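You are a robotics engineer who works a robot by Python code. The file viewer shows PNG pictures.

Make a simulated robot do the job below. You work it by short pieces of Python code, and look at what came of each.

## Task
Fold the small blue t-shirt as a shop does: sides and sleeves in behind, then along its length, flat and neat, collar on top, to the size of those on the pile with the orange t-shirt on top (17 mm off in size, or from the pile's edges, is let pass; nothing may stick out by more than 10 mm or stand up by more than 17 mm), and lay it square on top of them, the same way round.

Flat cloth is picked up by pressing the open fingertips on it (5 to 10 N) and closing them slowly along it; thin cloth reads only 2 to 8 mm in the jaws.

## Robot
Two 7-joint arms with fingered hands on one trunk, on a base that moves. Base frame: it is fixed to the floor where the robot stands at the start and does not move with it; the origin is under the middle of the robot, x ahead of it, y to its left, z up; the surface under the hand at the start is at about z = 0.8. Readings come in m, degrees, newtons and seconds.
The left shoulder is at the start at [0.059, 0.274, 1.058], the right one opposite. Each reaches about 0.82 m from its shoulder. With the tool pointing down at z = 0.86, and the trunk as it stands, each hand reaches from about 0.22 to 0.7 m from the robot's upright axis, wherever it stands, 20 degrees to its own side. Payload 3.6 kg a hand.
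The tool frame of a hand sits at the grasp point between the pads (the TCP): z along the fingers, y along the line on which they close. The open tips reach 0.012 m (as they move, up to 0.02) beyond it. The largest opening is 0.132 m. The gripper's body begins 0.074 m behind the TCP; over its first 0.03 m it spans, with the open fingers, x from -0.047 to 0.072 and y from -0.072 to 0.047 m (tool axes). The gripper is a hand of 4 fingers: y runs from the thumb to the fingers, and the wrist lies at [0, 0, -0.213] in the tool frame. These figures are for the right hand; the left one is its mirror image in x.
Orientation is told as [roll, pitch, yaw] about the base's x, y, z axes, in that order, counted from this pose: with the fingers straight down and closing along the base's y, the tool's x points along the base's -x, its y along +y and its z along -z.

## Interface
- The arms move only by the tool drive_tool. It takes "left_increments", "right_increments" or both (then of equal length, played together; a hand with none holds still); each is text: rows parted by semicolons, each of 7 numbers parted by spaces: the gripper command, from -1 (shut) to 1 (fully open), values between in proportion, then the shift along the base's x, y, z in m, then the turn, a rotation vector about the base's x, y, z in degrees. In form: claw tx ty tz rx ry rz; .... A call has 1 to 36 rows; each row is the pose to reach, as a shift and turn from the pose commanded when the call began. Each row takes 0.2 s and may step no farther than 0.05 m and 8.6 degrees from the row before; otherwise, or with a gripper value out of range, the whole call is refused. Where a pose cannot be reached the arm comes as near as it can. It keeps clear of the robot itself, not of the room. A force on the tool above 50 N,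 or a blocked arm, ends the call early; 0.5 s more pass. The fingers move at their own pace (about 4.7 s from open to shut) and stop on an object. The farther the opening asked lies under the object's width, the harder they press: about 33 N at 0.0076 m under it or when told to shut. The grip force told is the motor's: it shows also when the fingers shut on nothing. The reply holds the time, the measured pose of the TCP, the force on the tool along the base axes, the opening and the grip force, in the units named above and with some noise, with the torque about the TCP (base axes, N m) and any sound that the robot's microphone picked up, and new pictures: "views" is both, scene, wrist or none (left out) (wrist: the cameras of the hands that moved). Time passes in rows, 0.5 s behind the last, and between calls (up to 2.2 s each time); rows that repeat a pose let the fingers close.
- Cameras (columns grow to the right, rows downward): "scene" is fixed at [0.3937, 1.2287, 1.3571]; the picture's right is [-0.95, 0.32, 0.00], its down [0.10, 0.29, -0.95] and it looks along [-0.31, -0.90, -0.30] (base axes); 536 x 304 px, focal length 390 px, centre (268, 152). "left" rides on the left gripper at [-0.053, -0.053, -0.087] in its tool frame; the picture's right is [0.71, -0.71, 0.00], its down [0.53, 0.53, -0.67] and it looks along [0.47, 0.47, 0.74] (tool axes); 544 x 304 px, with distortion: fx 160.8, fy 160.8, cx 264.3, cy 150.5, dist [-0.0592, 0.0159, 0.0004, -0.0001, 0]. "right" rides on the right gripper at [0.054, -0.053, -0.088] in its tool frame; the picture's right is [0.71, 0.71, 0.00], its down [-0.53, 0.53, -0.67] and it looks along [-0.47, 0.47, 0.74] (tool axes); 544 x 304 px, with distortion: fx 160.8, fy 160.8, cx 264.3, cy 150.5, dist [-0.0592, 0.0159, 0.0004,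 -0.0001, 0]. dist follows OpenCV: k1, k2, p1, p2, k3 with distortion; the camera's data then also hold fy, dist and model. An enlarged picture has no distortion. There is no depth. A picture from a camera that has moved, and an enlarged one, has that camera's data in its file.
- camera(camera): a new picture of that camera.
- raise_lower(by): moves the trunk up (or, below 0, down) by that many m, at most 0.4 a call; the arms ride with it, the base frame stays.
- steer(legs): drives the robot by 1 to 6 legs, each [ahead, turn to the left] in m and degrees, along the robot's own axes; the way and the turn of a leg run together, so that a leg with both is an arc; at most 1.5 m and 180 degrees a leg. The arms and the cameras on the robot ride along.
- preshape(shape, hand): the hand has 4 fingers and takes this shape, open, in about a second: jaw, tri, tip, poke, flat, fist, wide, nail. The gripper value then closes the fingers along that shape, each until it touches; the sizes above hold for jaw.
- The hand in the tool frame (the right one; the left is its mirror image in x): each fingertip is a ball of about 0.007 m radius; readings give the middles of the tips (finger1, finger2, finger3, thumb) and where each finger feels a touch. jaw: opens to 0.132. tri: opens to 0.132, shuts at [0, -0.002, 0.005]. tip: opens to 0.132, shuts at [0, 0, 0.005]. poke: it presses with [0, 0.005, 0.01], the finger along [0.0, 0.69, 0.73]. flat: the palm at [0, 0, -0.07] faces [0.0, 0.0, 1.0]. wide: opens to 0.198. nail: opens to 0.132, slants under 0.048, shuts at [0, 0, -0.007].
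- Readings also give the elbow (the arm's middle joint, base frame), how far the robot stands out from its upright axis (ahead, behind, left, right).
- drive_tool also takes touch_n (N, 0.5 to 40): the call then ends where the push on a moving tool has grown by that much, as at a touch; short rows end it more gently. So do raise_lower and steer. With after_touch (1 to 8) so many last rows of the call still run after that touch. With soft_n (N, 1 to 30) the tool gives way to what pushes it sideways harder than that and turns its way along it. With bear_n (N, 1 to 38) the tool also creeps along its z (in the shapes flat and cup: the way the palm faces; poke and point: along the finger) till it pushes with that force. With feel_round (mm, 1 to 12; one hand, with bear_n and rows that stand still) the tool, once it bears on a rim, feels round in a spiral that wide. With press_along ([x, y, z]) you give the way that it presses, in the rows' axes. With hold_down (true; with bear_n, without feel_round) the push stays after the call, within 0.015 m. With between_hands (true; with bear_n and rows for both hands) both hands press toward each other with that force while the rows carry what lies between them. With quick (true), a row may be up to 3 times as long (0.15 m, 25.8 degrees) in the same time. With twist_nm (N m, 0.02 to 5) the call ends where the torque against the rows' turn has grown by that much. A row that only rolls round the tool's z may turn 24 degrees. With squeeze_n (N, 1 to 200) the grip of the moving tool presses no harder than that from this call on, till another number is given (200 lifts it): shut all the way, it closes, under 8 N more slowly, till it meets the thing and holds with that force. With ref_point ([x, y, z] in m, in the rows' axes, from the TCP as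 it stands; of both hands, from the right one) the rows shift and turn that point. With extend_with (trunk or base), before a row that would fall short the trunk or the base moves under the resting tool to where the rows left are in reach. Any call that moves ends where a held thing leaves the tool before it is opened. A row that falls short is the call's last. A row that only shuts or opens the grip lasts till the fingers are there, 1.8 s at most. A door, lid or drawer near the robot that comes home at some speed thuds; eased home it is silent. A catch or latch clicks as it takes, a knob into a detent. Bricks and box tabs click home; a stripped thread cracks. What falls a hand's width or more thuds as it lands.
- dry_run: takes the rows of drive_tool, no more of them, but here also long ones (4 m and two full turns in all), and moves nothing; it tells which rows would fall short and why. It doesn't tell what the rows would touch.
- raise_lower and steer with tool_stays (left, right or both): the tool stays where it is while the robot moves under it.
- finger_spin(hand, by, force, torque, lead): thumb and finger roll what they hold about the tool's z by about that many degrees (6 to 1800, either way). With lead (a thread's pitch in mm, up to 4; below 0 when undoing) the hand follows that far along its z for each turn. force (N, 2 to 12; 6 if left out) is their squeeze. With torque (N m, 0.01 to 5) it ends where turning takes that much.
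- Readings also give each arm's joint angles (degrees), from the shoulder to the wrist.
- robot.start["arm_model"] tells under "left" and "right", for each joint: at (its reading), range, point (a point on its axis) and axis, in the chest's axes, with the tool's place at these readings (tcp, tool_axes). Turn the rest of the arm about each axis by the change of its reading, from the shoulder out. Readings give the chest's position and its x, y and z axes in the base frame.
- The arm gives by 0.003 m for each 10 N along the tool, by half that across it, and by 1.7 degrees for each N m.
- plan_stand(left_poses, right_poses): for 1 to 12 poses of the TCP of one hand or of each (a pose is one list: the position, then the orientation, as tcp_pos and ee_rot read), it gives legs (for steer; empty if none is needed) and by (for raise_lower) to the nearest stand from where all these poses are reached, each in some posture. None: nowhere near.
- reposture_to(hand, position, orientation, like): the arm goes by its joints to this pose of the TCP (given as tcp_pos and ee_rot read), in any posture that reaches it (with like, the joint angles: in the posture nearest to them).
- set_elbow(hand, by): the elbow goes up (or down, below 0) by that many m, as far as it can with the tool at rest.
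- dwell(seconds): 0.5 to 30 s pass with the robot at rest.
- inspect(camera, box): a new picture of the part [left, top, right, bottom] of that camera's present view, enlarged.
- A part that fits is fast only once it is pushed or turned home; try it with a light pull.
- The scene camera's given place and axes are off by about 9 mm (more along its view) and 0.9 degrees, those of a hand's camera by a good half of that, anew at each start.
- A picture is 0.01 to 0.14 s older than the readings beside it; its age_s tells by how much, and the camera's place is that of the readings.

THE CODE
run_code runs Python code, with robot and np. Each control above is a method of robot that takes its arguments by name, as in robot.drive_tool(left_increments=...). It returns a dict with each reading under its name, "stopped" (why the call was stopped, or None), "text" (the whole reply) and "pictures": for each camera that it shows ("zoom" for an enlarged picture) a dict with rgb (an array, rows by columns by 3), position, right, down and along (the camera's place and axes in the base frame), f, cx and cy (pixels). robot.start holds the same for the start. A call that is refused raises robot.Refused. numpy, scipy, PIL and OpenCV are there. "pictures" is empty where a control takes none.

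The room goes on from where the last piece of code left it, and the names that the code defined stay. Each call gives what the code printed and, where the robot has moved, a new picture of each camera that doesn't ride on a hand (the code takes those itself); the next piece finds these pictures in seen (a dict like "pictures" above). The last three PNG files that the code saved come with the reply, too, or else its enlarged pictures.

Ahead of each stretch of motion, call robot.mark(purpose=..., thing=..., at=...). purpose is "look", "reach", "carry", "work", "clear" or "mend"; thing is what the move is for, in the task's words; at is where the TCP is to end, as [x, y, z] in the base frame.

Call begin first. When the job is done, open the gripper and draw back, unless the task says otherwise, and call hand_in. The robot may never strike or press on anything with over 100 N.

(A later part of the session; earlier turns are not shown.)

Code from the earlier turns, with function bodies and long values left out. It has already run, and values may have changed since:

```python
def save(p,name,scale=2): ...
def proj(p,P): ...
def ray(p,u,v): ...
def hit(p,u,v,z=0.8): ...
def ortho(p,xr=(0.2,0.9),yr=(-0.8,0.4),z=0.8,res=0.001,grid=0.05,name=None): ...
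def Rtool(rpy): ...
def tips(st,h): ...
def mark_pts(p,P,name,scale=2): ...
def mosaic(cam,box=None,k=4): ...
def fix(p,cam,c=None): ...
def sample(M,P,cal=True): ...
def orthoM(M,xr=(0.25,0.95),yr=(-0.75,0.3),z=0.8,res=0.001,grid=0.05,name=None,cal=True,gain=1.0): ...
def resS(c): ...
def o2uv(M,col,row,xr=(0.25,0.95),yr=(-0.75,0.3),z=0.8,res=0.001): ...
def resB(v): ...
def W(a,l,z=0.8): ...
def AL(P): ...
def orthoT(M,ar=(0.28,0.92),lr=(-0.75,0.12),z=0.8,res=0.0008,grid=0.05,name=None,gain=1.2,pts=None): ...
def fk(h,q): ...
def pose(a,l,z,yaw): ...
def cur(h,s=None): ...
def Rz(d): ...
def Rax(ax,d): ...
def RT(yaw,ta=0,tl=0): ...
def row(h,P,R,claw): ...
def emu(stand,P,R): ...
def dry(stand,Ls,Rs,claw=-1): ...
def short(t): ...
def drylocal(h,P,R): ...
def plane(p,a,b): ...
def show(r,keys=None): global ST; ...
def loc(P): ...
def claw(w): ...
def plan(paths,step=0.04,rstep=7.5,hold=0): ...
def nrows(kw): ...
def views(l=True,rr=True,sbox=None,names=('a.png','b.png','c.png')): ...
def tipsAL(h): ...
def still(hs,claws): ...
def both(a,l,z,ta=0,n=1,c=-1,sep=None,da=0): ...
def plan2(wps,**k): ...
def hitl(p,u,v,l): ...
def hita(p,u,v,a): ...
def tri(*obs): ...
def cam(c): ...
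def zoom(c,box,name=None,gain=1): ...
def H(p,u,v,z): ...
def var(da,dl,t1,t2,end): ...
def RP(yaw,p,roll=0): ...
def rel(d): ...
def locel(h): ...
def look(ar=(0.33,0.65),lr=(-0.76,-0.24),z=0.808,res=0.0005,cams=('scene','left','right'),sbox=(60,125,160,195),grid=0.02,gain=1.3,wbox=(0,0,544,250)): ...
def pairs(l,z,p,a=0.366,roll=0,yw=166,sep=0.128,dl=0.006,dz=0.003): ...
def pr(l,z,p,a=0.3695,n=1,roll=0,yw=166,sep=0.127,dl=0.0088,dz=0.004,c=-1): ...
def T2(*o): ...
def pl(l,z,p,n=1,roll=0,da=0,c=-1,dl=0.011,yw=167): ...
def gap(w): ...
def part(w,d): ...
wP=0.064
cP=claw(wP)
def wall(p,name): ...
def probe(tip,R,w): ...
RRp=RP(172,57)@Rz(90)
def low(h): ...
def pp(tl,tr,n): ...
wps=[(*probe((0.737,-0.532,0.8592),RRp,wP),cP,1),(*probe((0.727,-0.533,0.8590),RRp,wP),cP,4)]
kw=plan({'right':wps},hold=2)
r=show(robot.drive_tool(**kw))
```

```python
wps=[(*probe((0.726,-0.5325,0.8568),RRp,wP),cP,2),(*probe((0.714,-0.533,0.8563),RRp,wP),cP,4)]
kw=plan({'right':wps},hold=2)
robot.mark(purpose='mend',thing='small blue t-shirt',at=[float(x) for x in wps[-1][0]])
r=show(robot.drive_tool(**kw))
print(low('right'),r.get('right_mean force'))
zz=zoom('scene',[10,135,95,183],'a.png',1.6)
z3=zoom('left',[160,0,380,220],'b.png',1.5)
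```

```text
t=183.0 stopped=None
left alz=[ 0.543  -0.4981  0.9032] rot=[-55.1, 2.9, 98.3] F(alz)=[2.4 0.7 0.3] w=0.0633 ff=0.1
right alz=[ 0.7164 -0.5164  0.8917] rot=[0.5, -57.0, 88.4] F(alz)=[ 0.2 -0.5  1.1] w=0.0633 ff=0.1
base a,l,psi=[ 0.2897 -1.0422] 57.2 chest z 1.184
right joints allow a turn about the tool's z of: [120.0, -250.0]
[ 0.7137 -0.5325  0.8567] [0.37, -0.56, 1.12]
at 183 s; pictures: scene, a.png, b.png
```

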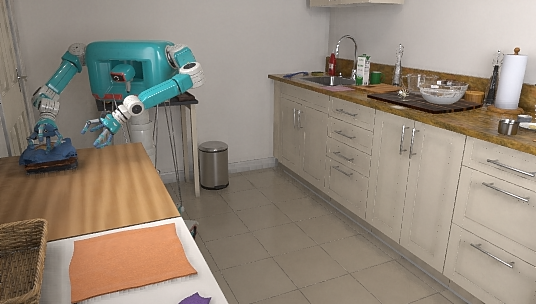

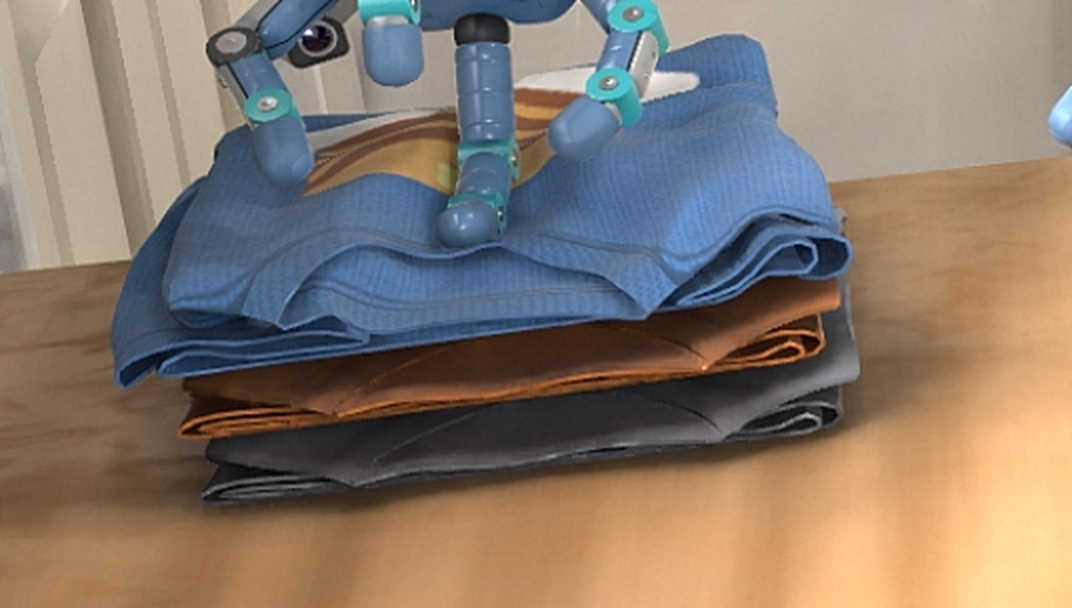

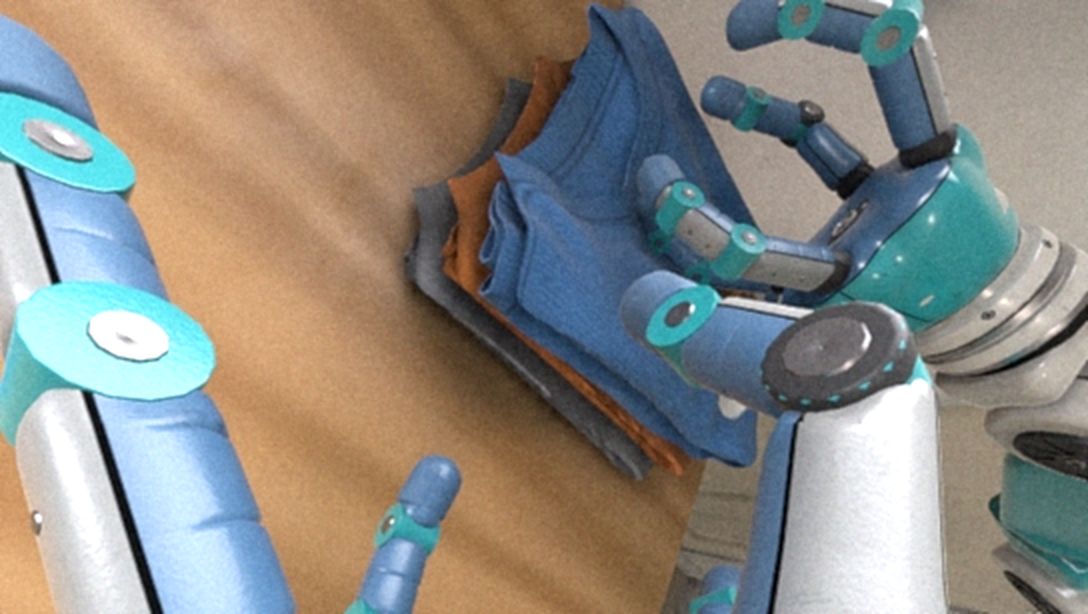

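```python
def RR(y,p=57): return RP(y,p)@Rz(90)
print(np.abs(RR(172)-RRp).max())
def info(tip,R,w=wP):
    P,_=probe(tip,R,w)
    wr=AL(P+R@np.array([0,0,-0.213]));camp=AL(P+R@np.array([0.054,-0.053,-0.088]))
    rr=w/2+0.007
    tps=[AL(P+R@np.array(o)).round(3) for o in[(rr,0,.005),(0,rr,.005),(-rr,0,.005),(0,-rr,.005)]]
    print('tip',tip,'dir',AL(R[:,2]).round(2),'wrist',wr.round(3),'cam',camp.round(3),tps)
for y,tip in((180,(0.81,-0.485,0.87)),(185,(0.805,-0.485,0.855)),(200,(0.76,-0.485,0.855)),(210,(0.76,-0.485,0.855))):
    info(tip,RR(y))
wps=[(*probe((0.715,-0.533,0.885),RRp,wP),cP,3),(*probe((0.80,-0.49,0.885),RR(180),wP),cP,5),(*probe((0.81,-0.485,0.858),RR(182),wP),cP,3),(*probe((0.78,-0.485,0.855),RR(196),wP),cP,4),(*probe((0.76,-0.485,0.855),RR(205),wP),cP,4)]
print(robot.dry_run(**plan({'right':wps}))['text'])
```

```text
0.0
tip (0.81, -0.485, 0.87) dir [ 0.    0.84 -0.54] wrist [ 0.81  -0.647  1.021] cam [ 0.863 -0.571  0.908] [array([ 0.81 , -0.485,  0.87 ]), array([ 0.771, -0.464,  0.903]), array([ 0.81 , -0.443,  0.935]), array([ 0.849, -0.464,  0.903])]
tip (0.805, -0.485, 0.855) dir [-0.07  0.84 -0.54] wrist [ 0.819 -0.646  1.006] cam [ 0.865 -0.566  0.893] [array([ 0.805, -0.485,  0.855]), array([ 0.764, -0.467,  0.888]), array([ 0.801, -0.443,  0.92 ]), array([ 0.842, -0.46 ,  0.888])]
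tip (0.76, -0.485, 0.855) dir [-0.29  0.79 -0.54] wrist [ 0.815 -0.637  1.006] cam [ 0.839 -0.548  0.893] [array([ 0.76 , -0.485,  0.855]), array([ 0.716, -0.478,  0.888]), array([ 0.745, -0.445,  0.92 ]), array([ 0.789, -0.452,  0.888])]
tip (0.76, -0.485, 0.855) dir [-0.42  0.73 -0.54] wrist [ 0.841 -0.625  1.006] cam [ 0.849 -0.533  0.893] [array([ 0.76 , -0.485,  0.855]), array([ 0.716, -0.486,  0.888]), array([ 0.739, -0.448,  0.92 ]), array([ 0.783, -0.447,  0.888])]
right hand would fall short: row 11, 12, 13, 14, 15, 16, 17, 18, 19 (row 11: the arm is stretched; short by 0.009 m and 1.0 degrees; the last pose is in reach with the trunk moved by -0.1 m; with extend_with the robot looks for a place from which the rows are in reach)
right fingertips at the last pose, as now bent (base frame): [[0.81, -0.396, 0.856], [0.765, -0.398, 0.888], [0.788, -0.36, 0.921], [0.831, -0.357, 0.887]]
at 186 s; pictures: scene
```

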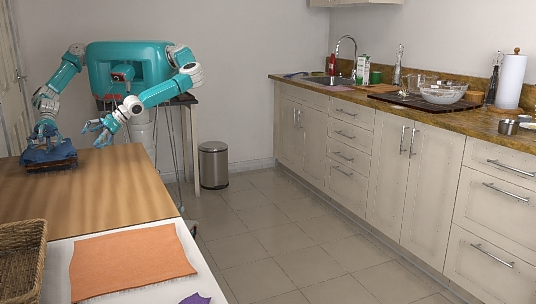

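```python
wps=[(*probe((0.714,-0.533,0.872),RRp,wP),cP,2),(*probe((0.725,-0.528,0.892),RRp,wP),cP,2),(*probe((0.785,-0.495,0.895),RR(180),wP),cP,5)]
kw=plan({'right':wps})
print(short(robot.dry_run(**kw)['text']))
robot.mark(purpose='mend',thing='small blue t-shirt',at=[float(x) for x in wps[-1][0]])
r=show(robot.drive_tool(**kw))
r=show(robot.raise_lower(by=-0.1,tool_stays='both'))
print(short(r['text']))
zz=zoom('scene',[10,135,95,183],'a.png',1.6)
z2=zoom('right',[250,0,544,200],'b.png',2.2)
z3=zoom('left',[160,0,380,220],'c.png',1.5)
```

```text
every row is in reach
t=190.5 stopped=None
left alz=[ 0.543  -0.4981  0.9032] rot=[-55.1, 2.9, 98.3] F(alz)=[2.6 0.8 0.2] w=0.0633 ff=0.1
right alz=[ 0.7854 -0.4787  0.9297] rot=[-0.1, -57.5, 96.2] F(alz)=[-1.2 -1.  -0.5] w=0.0637 ff=0.0
base a,l,psi=[ 0.2897 -1.0422] 57.2 chest z 1.184
right joints allow a turn about the tool's z of: [310.0, -80.0]
t=192.6 stopped=None
left alz=[ 0.5426 -0.4982  0.9045] rot=[-55.1, 2.8, 98.3] F(alz)=[2.2 0.6 0.5] w=0.0633 ff=0.0
right alz=[ 0.7852 -0.478   0.931 ] rot=[-0.1, -57.4, 96.6] F(alz)=[-0.8 -0.6 -0.3] w=0.0637 ff=0.0
base a,l,psi=[ 0.2897 -1.0422] 57.2 chest z 1.086
t: 192.6 | left_tcp_pos: [0.5955, -0.4336, 0.9045] | left_ee_rot: [-55.1, 2.8, 98.3] | left_wrist_force: [2.1, 0.8, 0.5] | left_ft_torque: [-0.07, 0.23, -0.06] | left_grip_width: 0.0633 | left_finger_force: 0.0 | left_shape: tip | left_joint angles: [81.8, 54.2, -84.3, 93.1, -85.4, 20.0, -1.3] | left_elbow: [0.15, -0.522, 1.102] | right_tcp_pos: [0.8343, -0.386, 0.931] | right_ee_rot: [-0.1, -57.4, 96.6] | right_wrist_force: [-0.7, -0.7, -0.3] | right_ft_torque: [0.08, -0.07, -0.08] | right_grip_width: 0.0637 | right_finger_force: 0.0 | right_shape: jaw | right_joint angles: [69.5, 28.5, -42.2, 59.4, 58.8, -43.1, -87.8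] | right_elbow: [0.8688, -0.8519, 1.009] | trunk travel left (down, up): [-0.361, 0.315] | robot x, y, heading: [0.4058, -1.0027, 63.7] | stands out: [0.78, 0.26, 0.52, 0.42] | chest position: [0.4117, -0.9936, 1.0857] | chest axes: [[0.4477, 0.8924, -0.0564], [-0.8938, 0.4484, 0.0], [0.0253, 0.0504, 0.9984]]
at 193 s; pictures: scene, a.png, b.png, c.png
```

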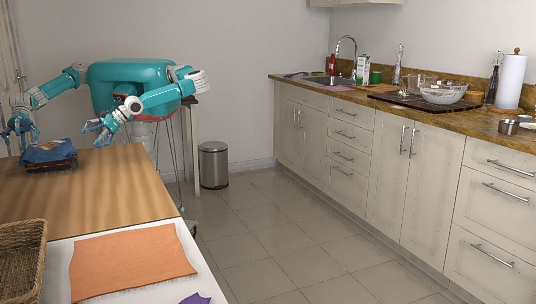

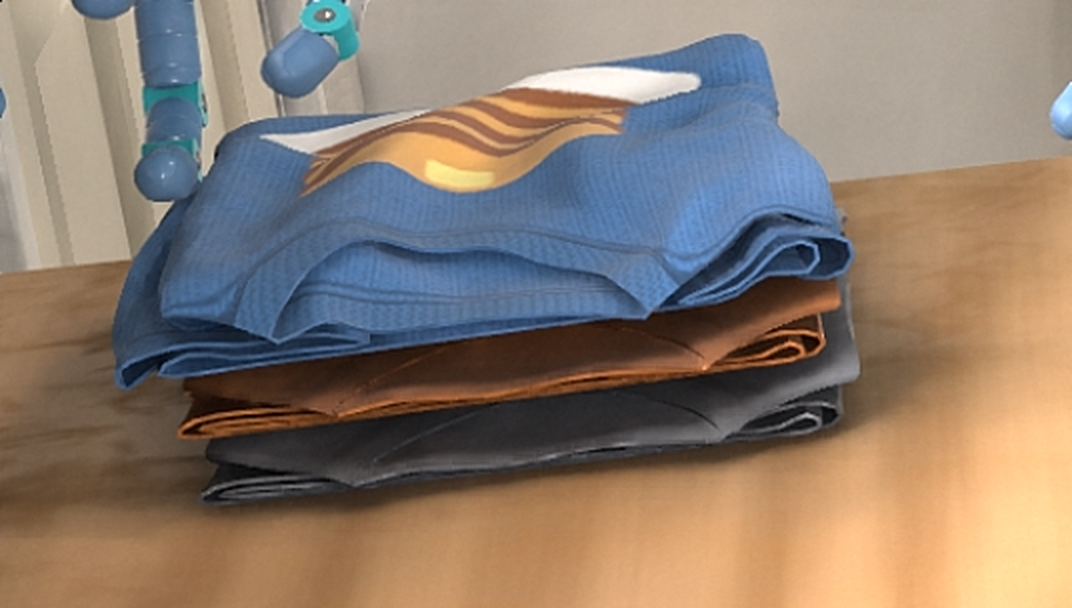

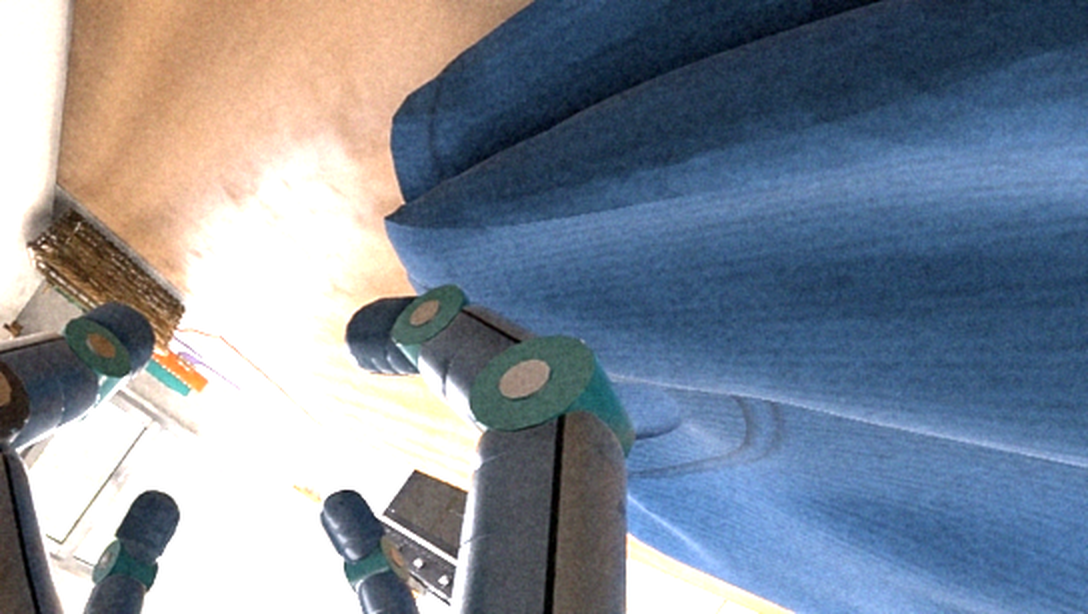

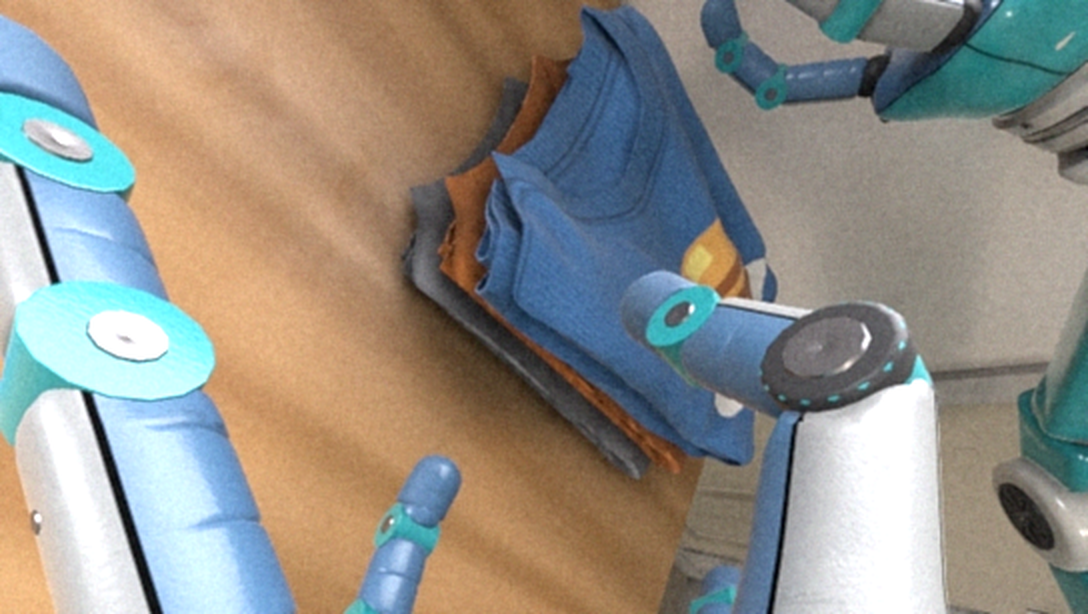

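```python
wps=[(*probe((0.808,-0.488,0.880),RR(183),wP),cP,3),(*probe((0.812,-0.486,0.855),RR(185),wP),cP,3),(*probe((0.790,-0.484,0.8522),RR(195),wP),cP,5),(*probe((0.768,-0.482,0.853),RR(204),wP),cP,5)]
kw=plan({'right':wps},hold=2)
d=robot.dry_run(**kw)['text'];print(short(d))
if 'every row is in reach' in d:
    robot.mark(purpose='mend',thing='small blue t-shirt',at=[float(x) for x in wps[-1][0]])
    r=show(robot.drive_tool(**kw))
    print(low('right'),r.get('right_mean force'),AL(r['right_elbow']))
    zz=zoom('scene',[10,135,95,183],'a.png',1.6)
    z=zoom('scene',[15,152,50,172],'b.png',1.7)
    z2=zoom('right',[250,0,544,200],'c.png',2.2)
```

```text
every row is in reach
t=196.2 stopped=None
left alz=[ 0.5424 -0.4986  0.904 ] rot=[-55.1, 2.8, 98.3] F(alz)=[2.1 0.6 0.4] w=0.0633 ff=0.0
right alz=[ 0.7593 -0.4673  0.888 ] rot=[-0.5, -57.0, 120.8] F(alz)=[-0.3 -0.6 -0.2] w=0.0633 ff=0.1
base a,l,psi=[ 0.2897 -1.0423] 57.2 chest z 1.086
right joints allow a turn about the tool's z of: [320.0, -20.0]
the right wrist leant on something, up to 8 N
[ 0.7669 -0.4825  0.8526] [-0.16, -0.66, -0.17] [ 0.71254399 -0.89340521  1.0308    ]
at 197 s; pictures: scene, a.png, b.png, c.png
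```

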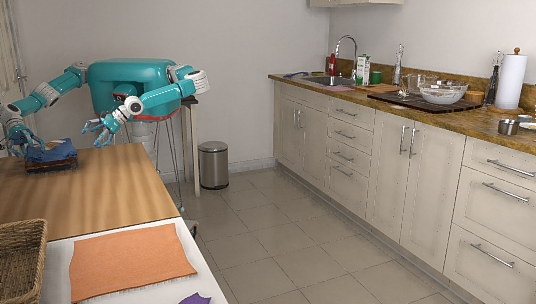

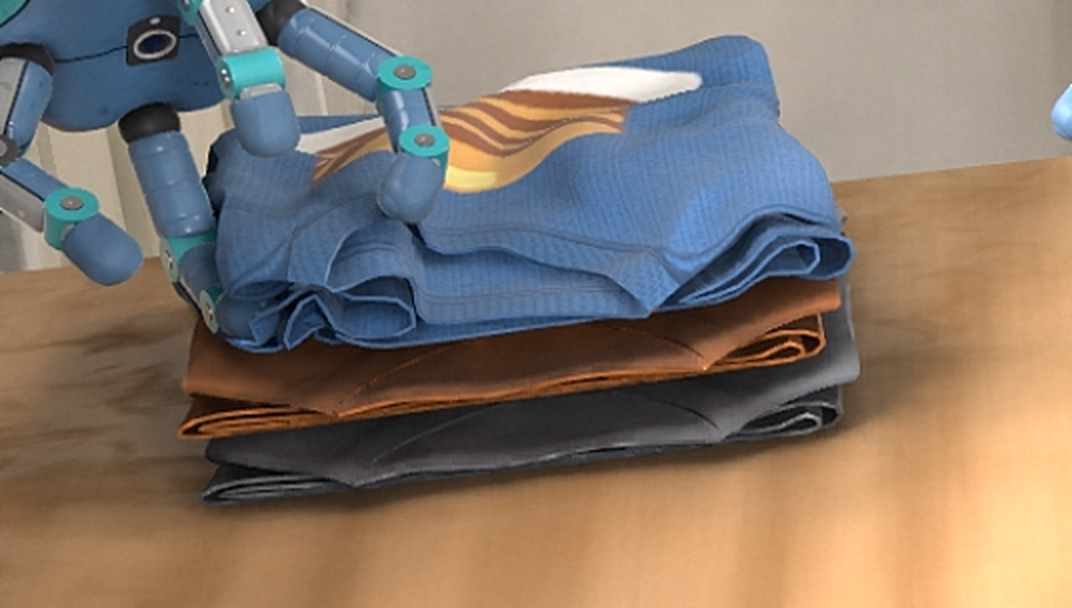

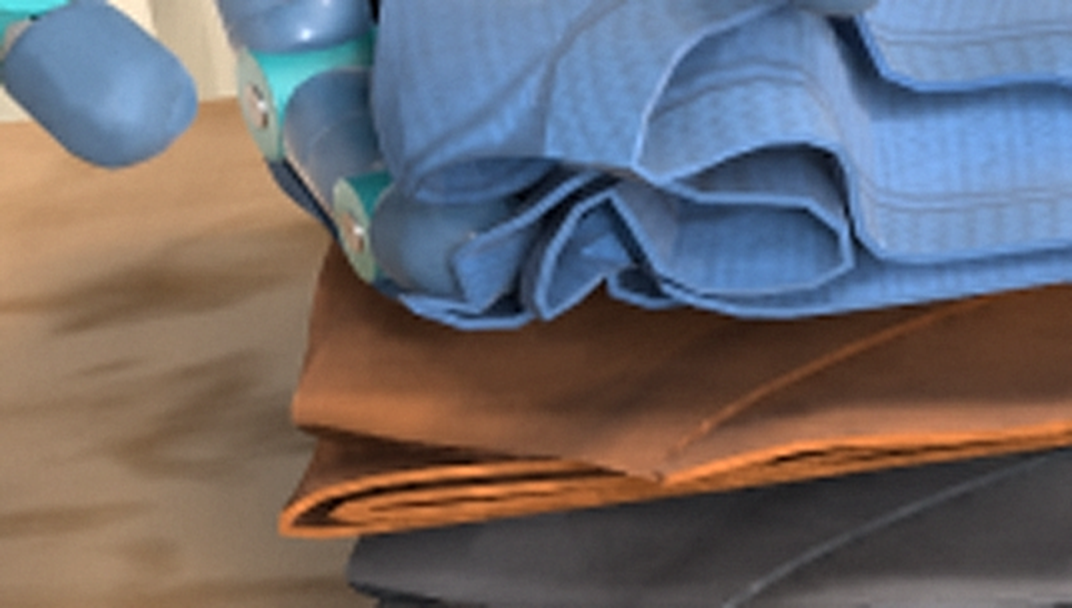

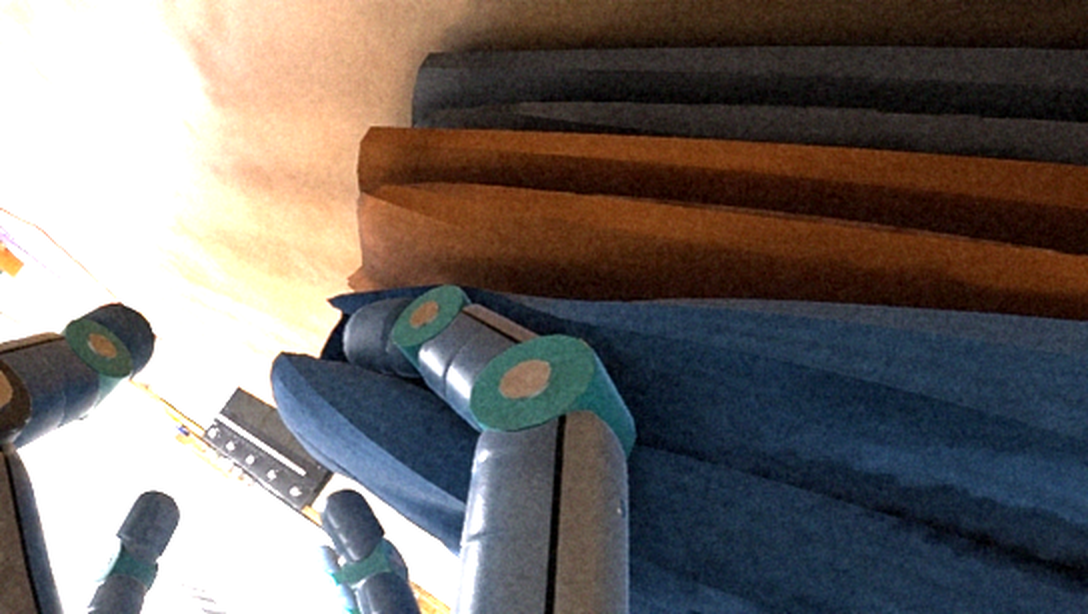

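```python
wps=[(*probe((0.772,-0.484,0.8565),RR(196),wP),cP,2),(*probe((0.787,-0.487,0.859),RR(184),wP),cP,3),(*probe((0.801,-0.489,0.868),RR(174),wP),cP,3),(*probe((0.800,-0.49,0.892),RR(172),wP),cP,3)]
kw=plan({'right':wps})
d=robot.dry_run(**kw)['text'];print(short(d))
if 'every row is in reach' in d:
    robot.mark(purpose='mend',thing='small blue t-shirt',at=[float(x) for x in wps[-1][0]])
    r=show(robot.drive_tool(**kw))
    print(low('right'),AL(r['right_elbow']))
    zz=zoom('scene',[10,135,95,183],'a.png',1.6)
    z=zoom('scene',[15,152,50,172],'b.png',1.7)
    z2=zoom('right',[250,0,544,200],'c.png',2.2)
```

```text
every row is in reach
t=199.3 stopped=None
left alz=[ 0.5428 -0.4979  0.903 ] rot=[-55.0, 2.8, 98.3] F(alz)=[2.3 0.6 0. ] w=0.0633 ff=0.0
right alz=[ 0.8033 -0.4725  0.9266] rot=[0.5, -56.6, 88.4] F(alz)=[-0.5 -0.8 -0.1] w=0.0637 ff=0.1
base a,l,psi=[ 0.2897 -1.0422] 57.2 chest z 1.083
right joints allow a turn about the tool's z of: [280.0, -110.0]
the right wrist leant on something, up to 8 N
[ 0.8014 -0.4897  0.8913] [ 0.7628774  -0.93748647  1.0139    ]
at 199 s; pictures: scene, a.png, b.png, c.png
```

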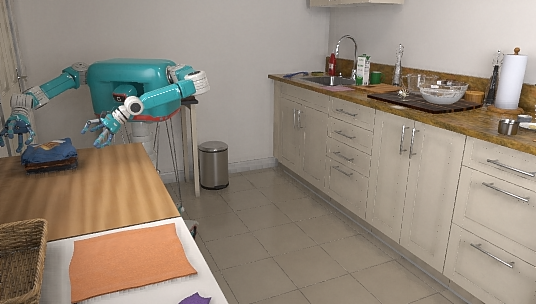

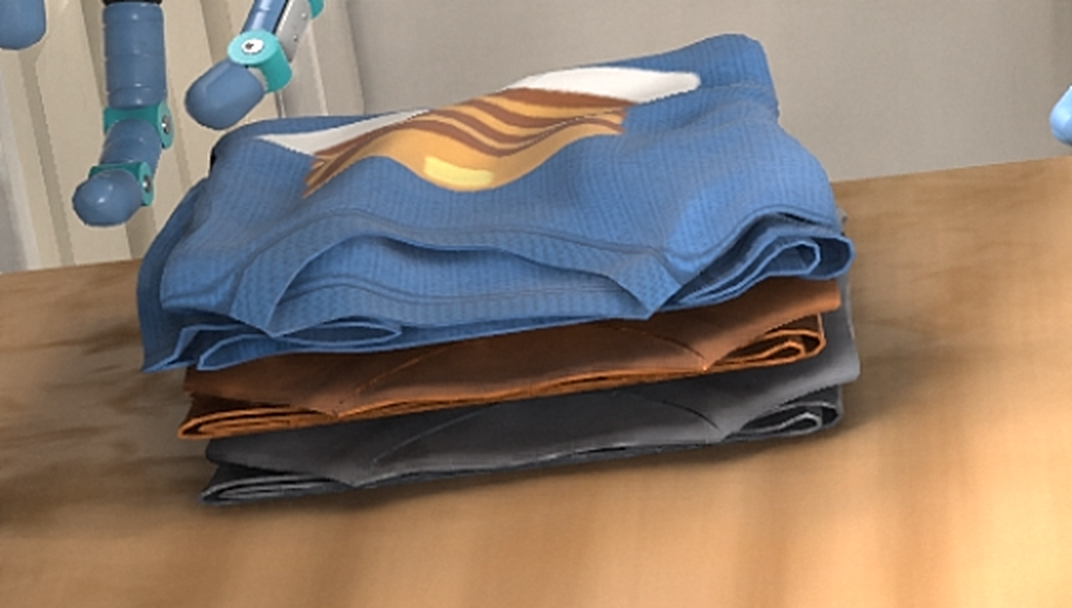

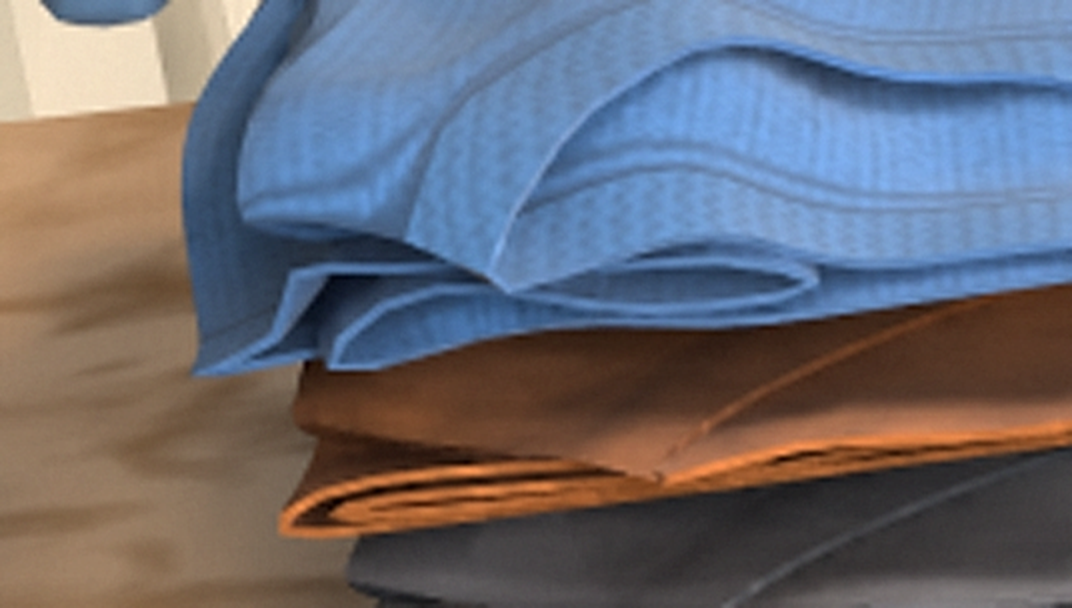

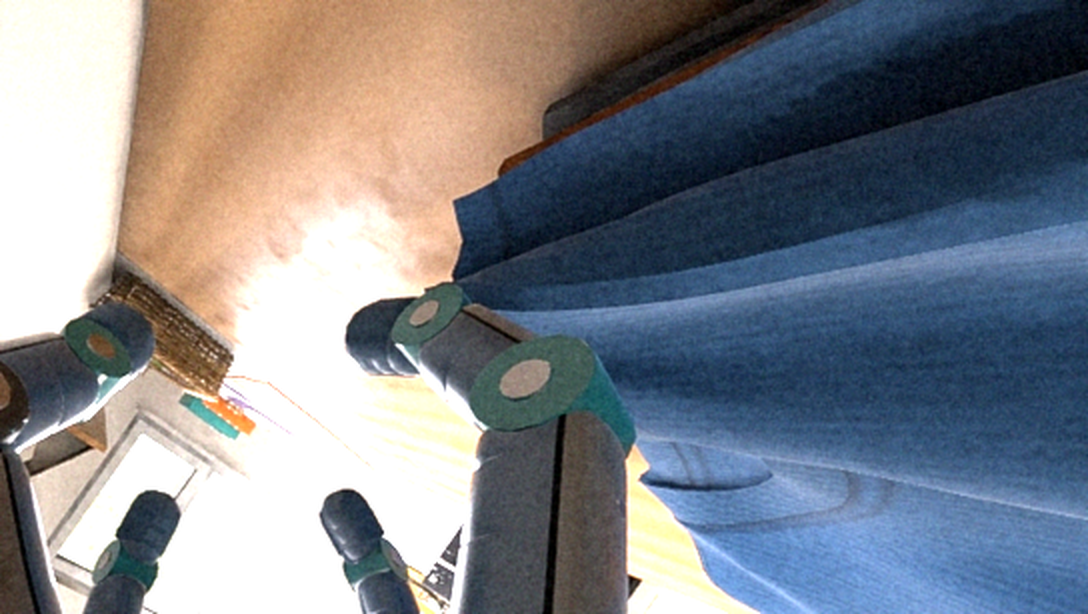

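```python
for nm,(u,v,ls) in dict(hemfar=(143,371,(-0.46,)),hemfarb=(137,290,(-0.50,-0.52,-0.54)),hemfarc=(165,225,(-0.55,-0.58)),hemfard=(200,182,(-0.60,-0.64)),foldfar=(212,160,(-0.66,)),foldfartop=(260,120,(-0.63,-0.66)),ridge=(540,72,(-0.60,-0.63)),foldnear=(735,35,(-0.655,-0.67)),foldnearside=(778,100,(-0.62,-0.66)),hemnear=(853,255,(-0.475,)),colnear=(828,185,(-0.52,)),arch=(350,210,(-0.50,-0.515)),sh=(770,207,(-0.485,))).items():
    print(nm,[hitl(zz,u/2,v/2,l).round(4).tolist() for l in ls])
z3=zoom('left',[200,0,380,200],'a.png',1.6)
print(AL(z3['position']))
z5=zoom('scene',[50,133,90,156],'b.png',1.7)
Mr=mosaic('right',[300,0,544,304],k=3)
save(robot.camera(camera='right')['pictures']['right'],'c.png')
```

```text
hemfar [[0.7903, -0.46, 0.8477]]
hemfarb [[0.7939, -0.5, 0.8612], [0.797, -0.52, 0.8554], [0.8001, -0.54, 0.8496]]
hemfarc [[0.7908, -0.55, 0.8666], [0.7953, -0.58, 0.8582]]
hemfard [[0.7865, -0.6, 0.8655], [0.7922, -0.64, 0.8547]]
foldfar [[0.7905, -0.66, 0.8563]]
foldfartop [[0.7707, -0.63, 0.876], [0.7747, -0.66, 0.8682]]
ridge [[0.686, -0.6, 0.8902], [0.6886, -0.63, 0.8824]]
foldnear [[0.6307, -0.655, 0.8819], [0.6315, -0.67, 0.8781]]
foldnearside [[0.6191, -0.62, 0.8668], [0.6211, -0.66, 0.8561]]
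hemnear [[0.5981, -0.475, 0.8528]]
colnear [[0.6039, -0.52, 0.8637]]
arch [[0.7346, -0.5, 0.8787], [0.7364, -0.515, 0.8745]]
sh [[0.6196, -0.485, 0.8687]]
[ 0.50207339 -0.44289855  0.98971703]
at 199 s; pictures: a.png, b.png, c.png
```

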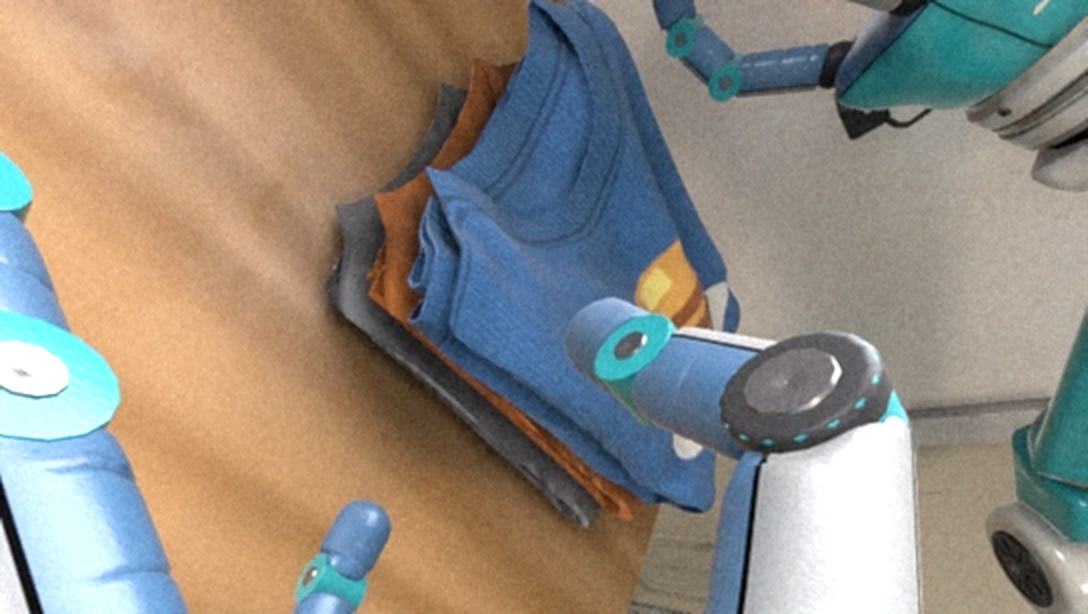

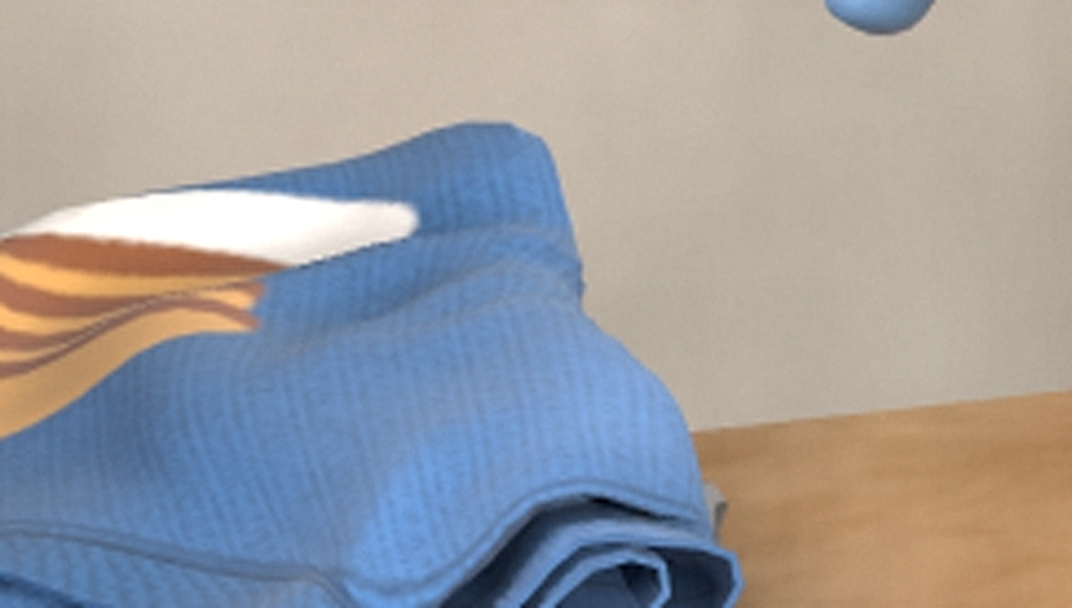

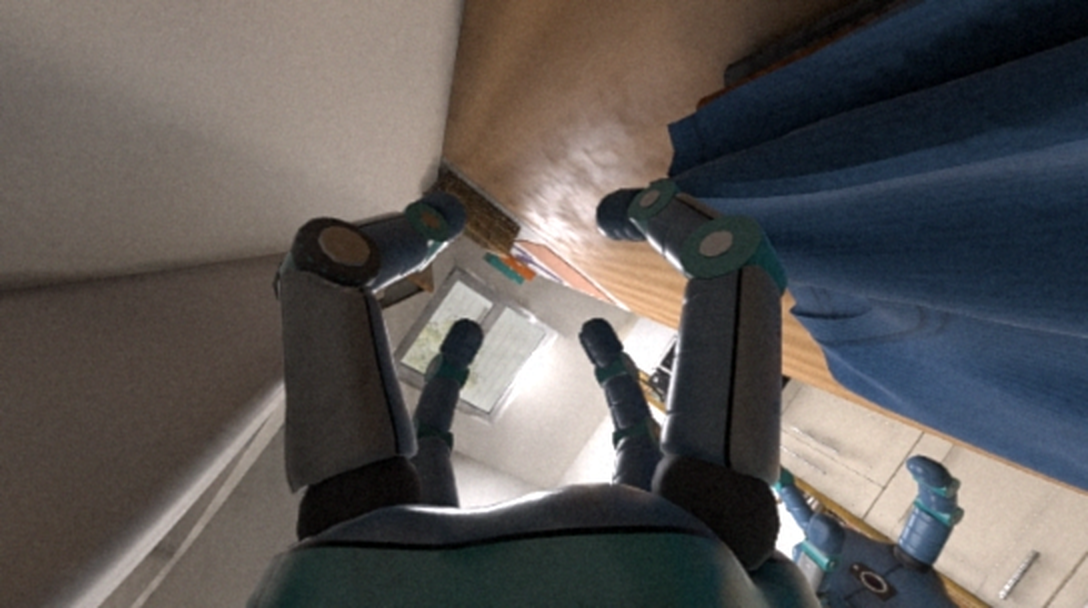

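```python
for y,tip in((175,(0.812,-0.512,0.857)),(181,(0.79,-0.511,0.853)),(189,(0.766,-0.51,0.853))): info(tip,RR(y))
wps=[(*probe((0.811,-0.508,0.878),RR(174),wP),cP,2),(*probe((0.812,-0.512,0.857),RR(175),wP),cP,2),(*probe((0.790,-0.511,0.8545),RR(181),wP),cP,4),(*probe((0.767,-0.510,0.8545),RR(189),wP),cP,5)]
kw=plan({'right':wps},hold=2)
d=robot.dry_run(**kw)['text'];print(short(d))
if 'every row is in reach' in d:
    robot.mark(purpose='mend',thing='small blue t-shirt',at=[float(x) for x in wps[-1][0]])
    r=show(robot.drive_tool(**kw))
    print(low('right'),r.get('right_mean force'),AL(r['right_elbow']))
    zz=zoom('scene',[10,135,95,183],'a.png',1.6)
    z=zoom('scene',[15,148,50,168],'b.png',1.7)
    z2=zoom('right',[250,0,544,200],'c.png',2.2)
```

```text
tip (0.812, -0.512, 0.857) dir [ 0.07  0.84 -0.54] wrist [ 0.798 -0.673  1.008] cam [ 0.857 -0.602  0.895] [array([ 0.812, -0.512,  0.857]), array([ 0.775, -0.487,  0.89 ]), array([ 0.816, -0.47 ,  0.922]), array([ 0.853, -0.494,  0.89 ])]
tip (0.79, -0.511, 0.853) dir [-0.01  0.84 -0.54] wrist [ 0.793 -0.673  1.004] cam [ 0.844 -0.596  0.891] [array([ 0.79 , -0.511,  0.853]), array([ 0.751, -0.49 ,  0.886]), array([ 0.789, -0.469,  0.918]), array([ 0.829, -0.489,  0.886])]
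tip (0.766, -0.51, 0.853) dir [-0.13  0.83 -0.54] wrist [ 0.791 -0.67   1.004] cam [ 0.832 -0.587  0.891] [array([ 0.766, -0.51 ,  0.853]), array([ 0.724, -0.495,  0.886]), array([ 0.759, -0.468,  0.918]), array([ 0.801, -0.483,  0.886])]
every row is in reach
t=202.4 stopped=None
left alz=[ 0.543  -0.4981  0.903 ] rot=[-55.0, 2.8, 98.3] F(alz)=[2.3 0.9 0.2] w=0.0633 ff=0.1
right alz=[ 0.7645 -0.4937  0.8905] rot=[0.2, -57.1, 105.2] F(alz)=[-0.4 -0.5  0. ] w=0.0630 ff=0.0
base a,l,psi=[ 0.2897 -1.0422] 57.2 chest z 1.083
right joints allow a turn about the tool's z of: [310.0, -70.0]
[ 0.7667 -0.5097  0.8547] [-0.51, -0.64, 0.09] [ 0.77331721 -0.9598118   0.9899    ]
at 203 s; pictures: scene, a.png, b.png, c.png
```

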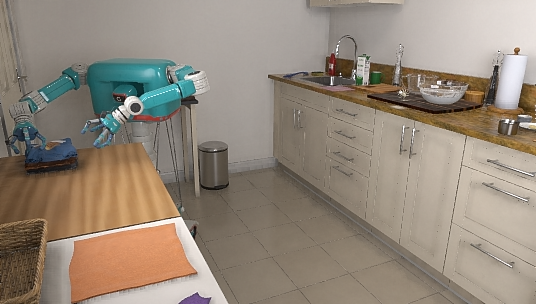

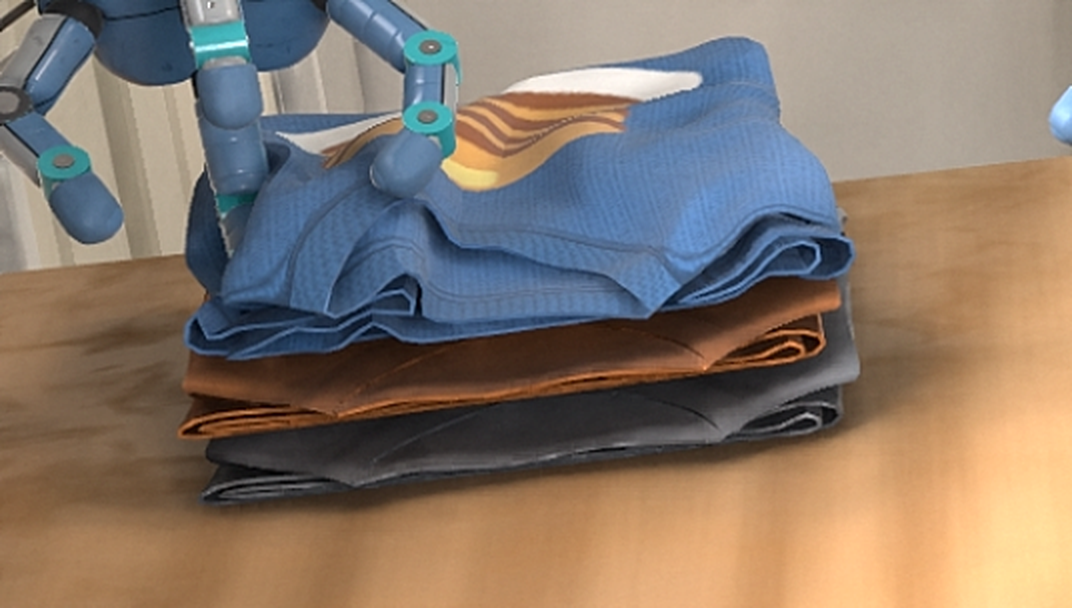

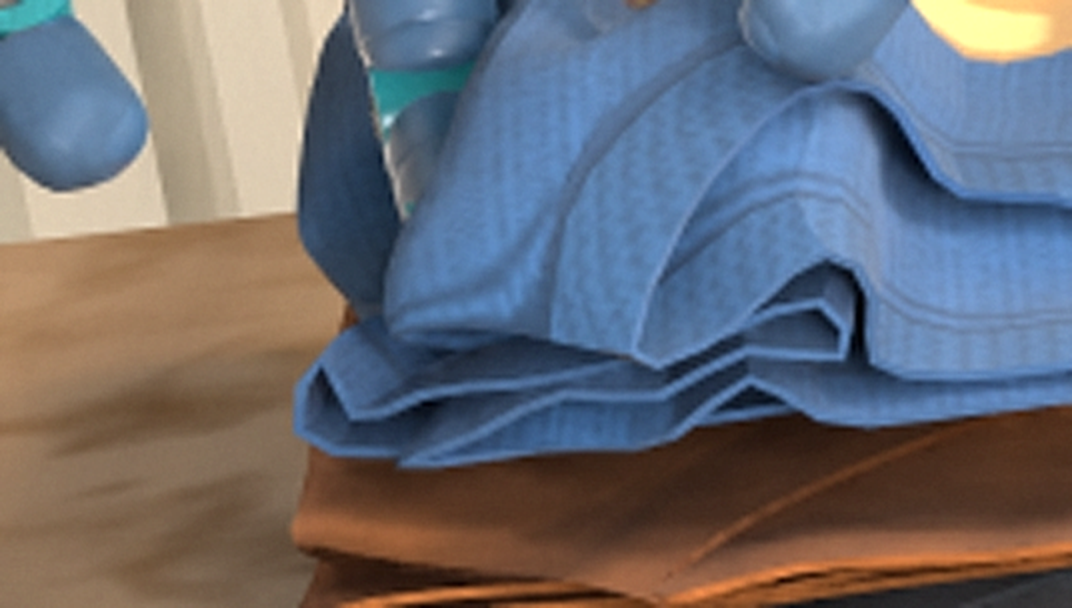

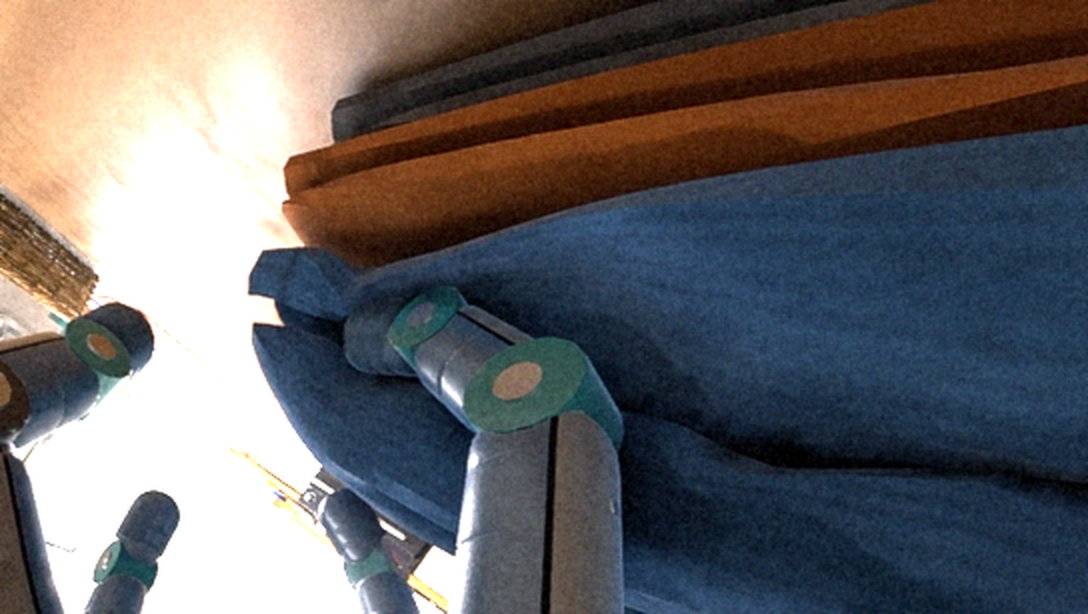

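```python
wps=[(*probe((0.760,-0.509,0.8545),RR(191),wP),cP,2),(*probe((0.764,-0.510,0.861),RR(189),wP),cP,2),(*probe((0.781,-0.512,0.872),RR(182),wP),cP,3),(*probe((0.792,-0.514,0.896),RR(175),wP),cP,3)]
kw=plan({'right':wps})
d=robot.dry_run(**kw)['text'];print(short(d))
if 'every row is in reach' in d:
    robot.mark(purpose='mend',thing='small blue t-shirt',at=[float(x) for x in wps[-1][0]])
    r=show(robot.drive_tool(**kw))
    print(low('right'),AL(r['right_elbow']))
    zz=zoom('scene',[10,135,95,183],'a.png',1.6)
    z=zoom('scene',[15,148,50,168],'b.png',1.7)
    z3=zoom('left',[200,0,380,200],'c.png',1.6)
```

```text
every row is in reach
t=205.0 stopped=None
left alz=[ 0.5428 -0.498   0.9031] rot=[-55.0, 2.8, 98.3] F(alz)=[2.3 0.9 0.4] w=0.0633 ff=0.1
right alz=[ 0.7942 -0.4968  0.9313] rot=[-0.2, -57.5, 91.3] F(alz)=[-0.8 -0.6 -0.2] w=0.0633 ff=0.0
base a,l,psi=[ 0.2897 -1.0422] 57.2 chest z 1.083
right joints allow a turn about the tool's z of: [260.0, -300.0]
[ 0.7925 -0.5126  0.8954] [ 0.78195624 -0.96260774  1.0051    ]
at 205 s; pictures: scene, a.png, b.png, c.png
```

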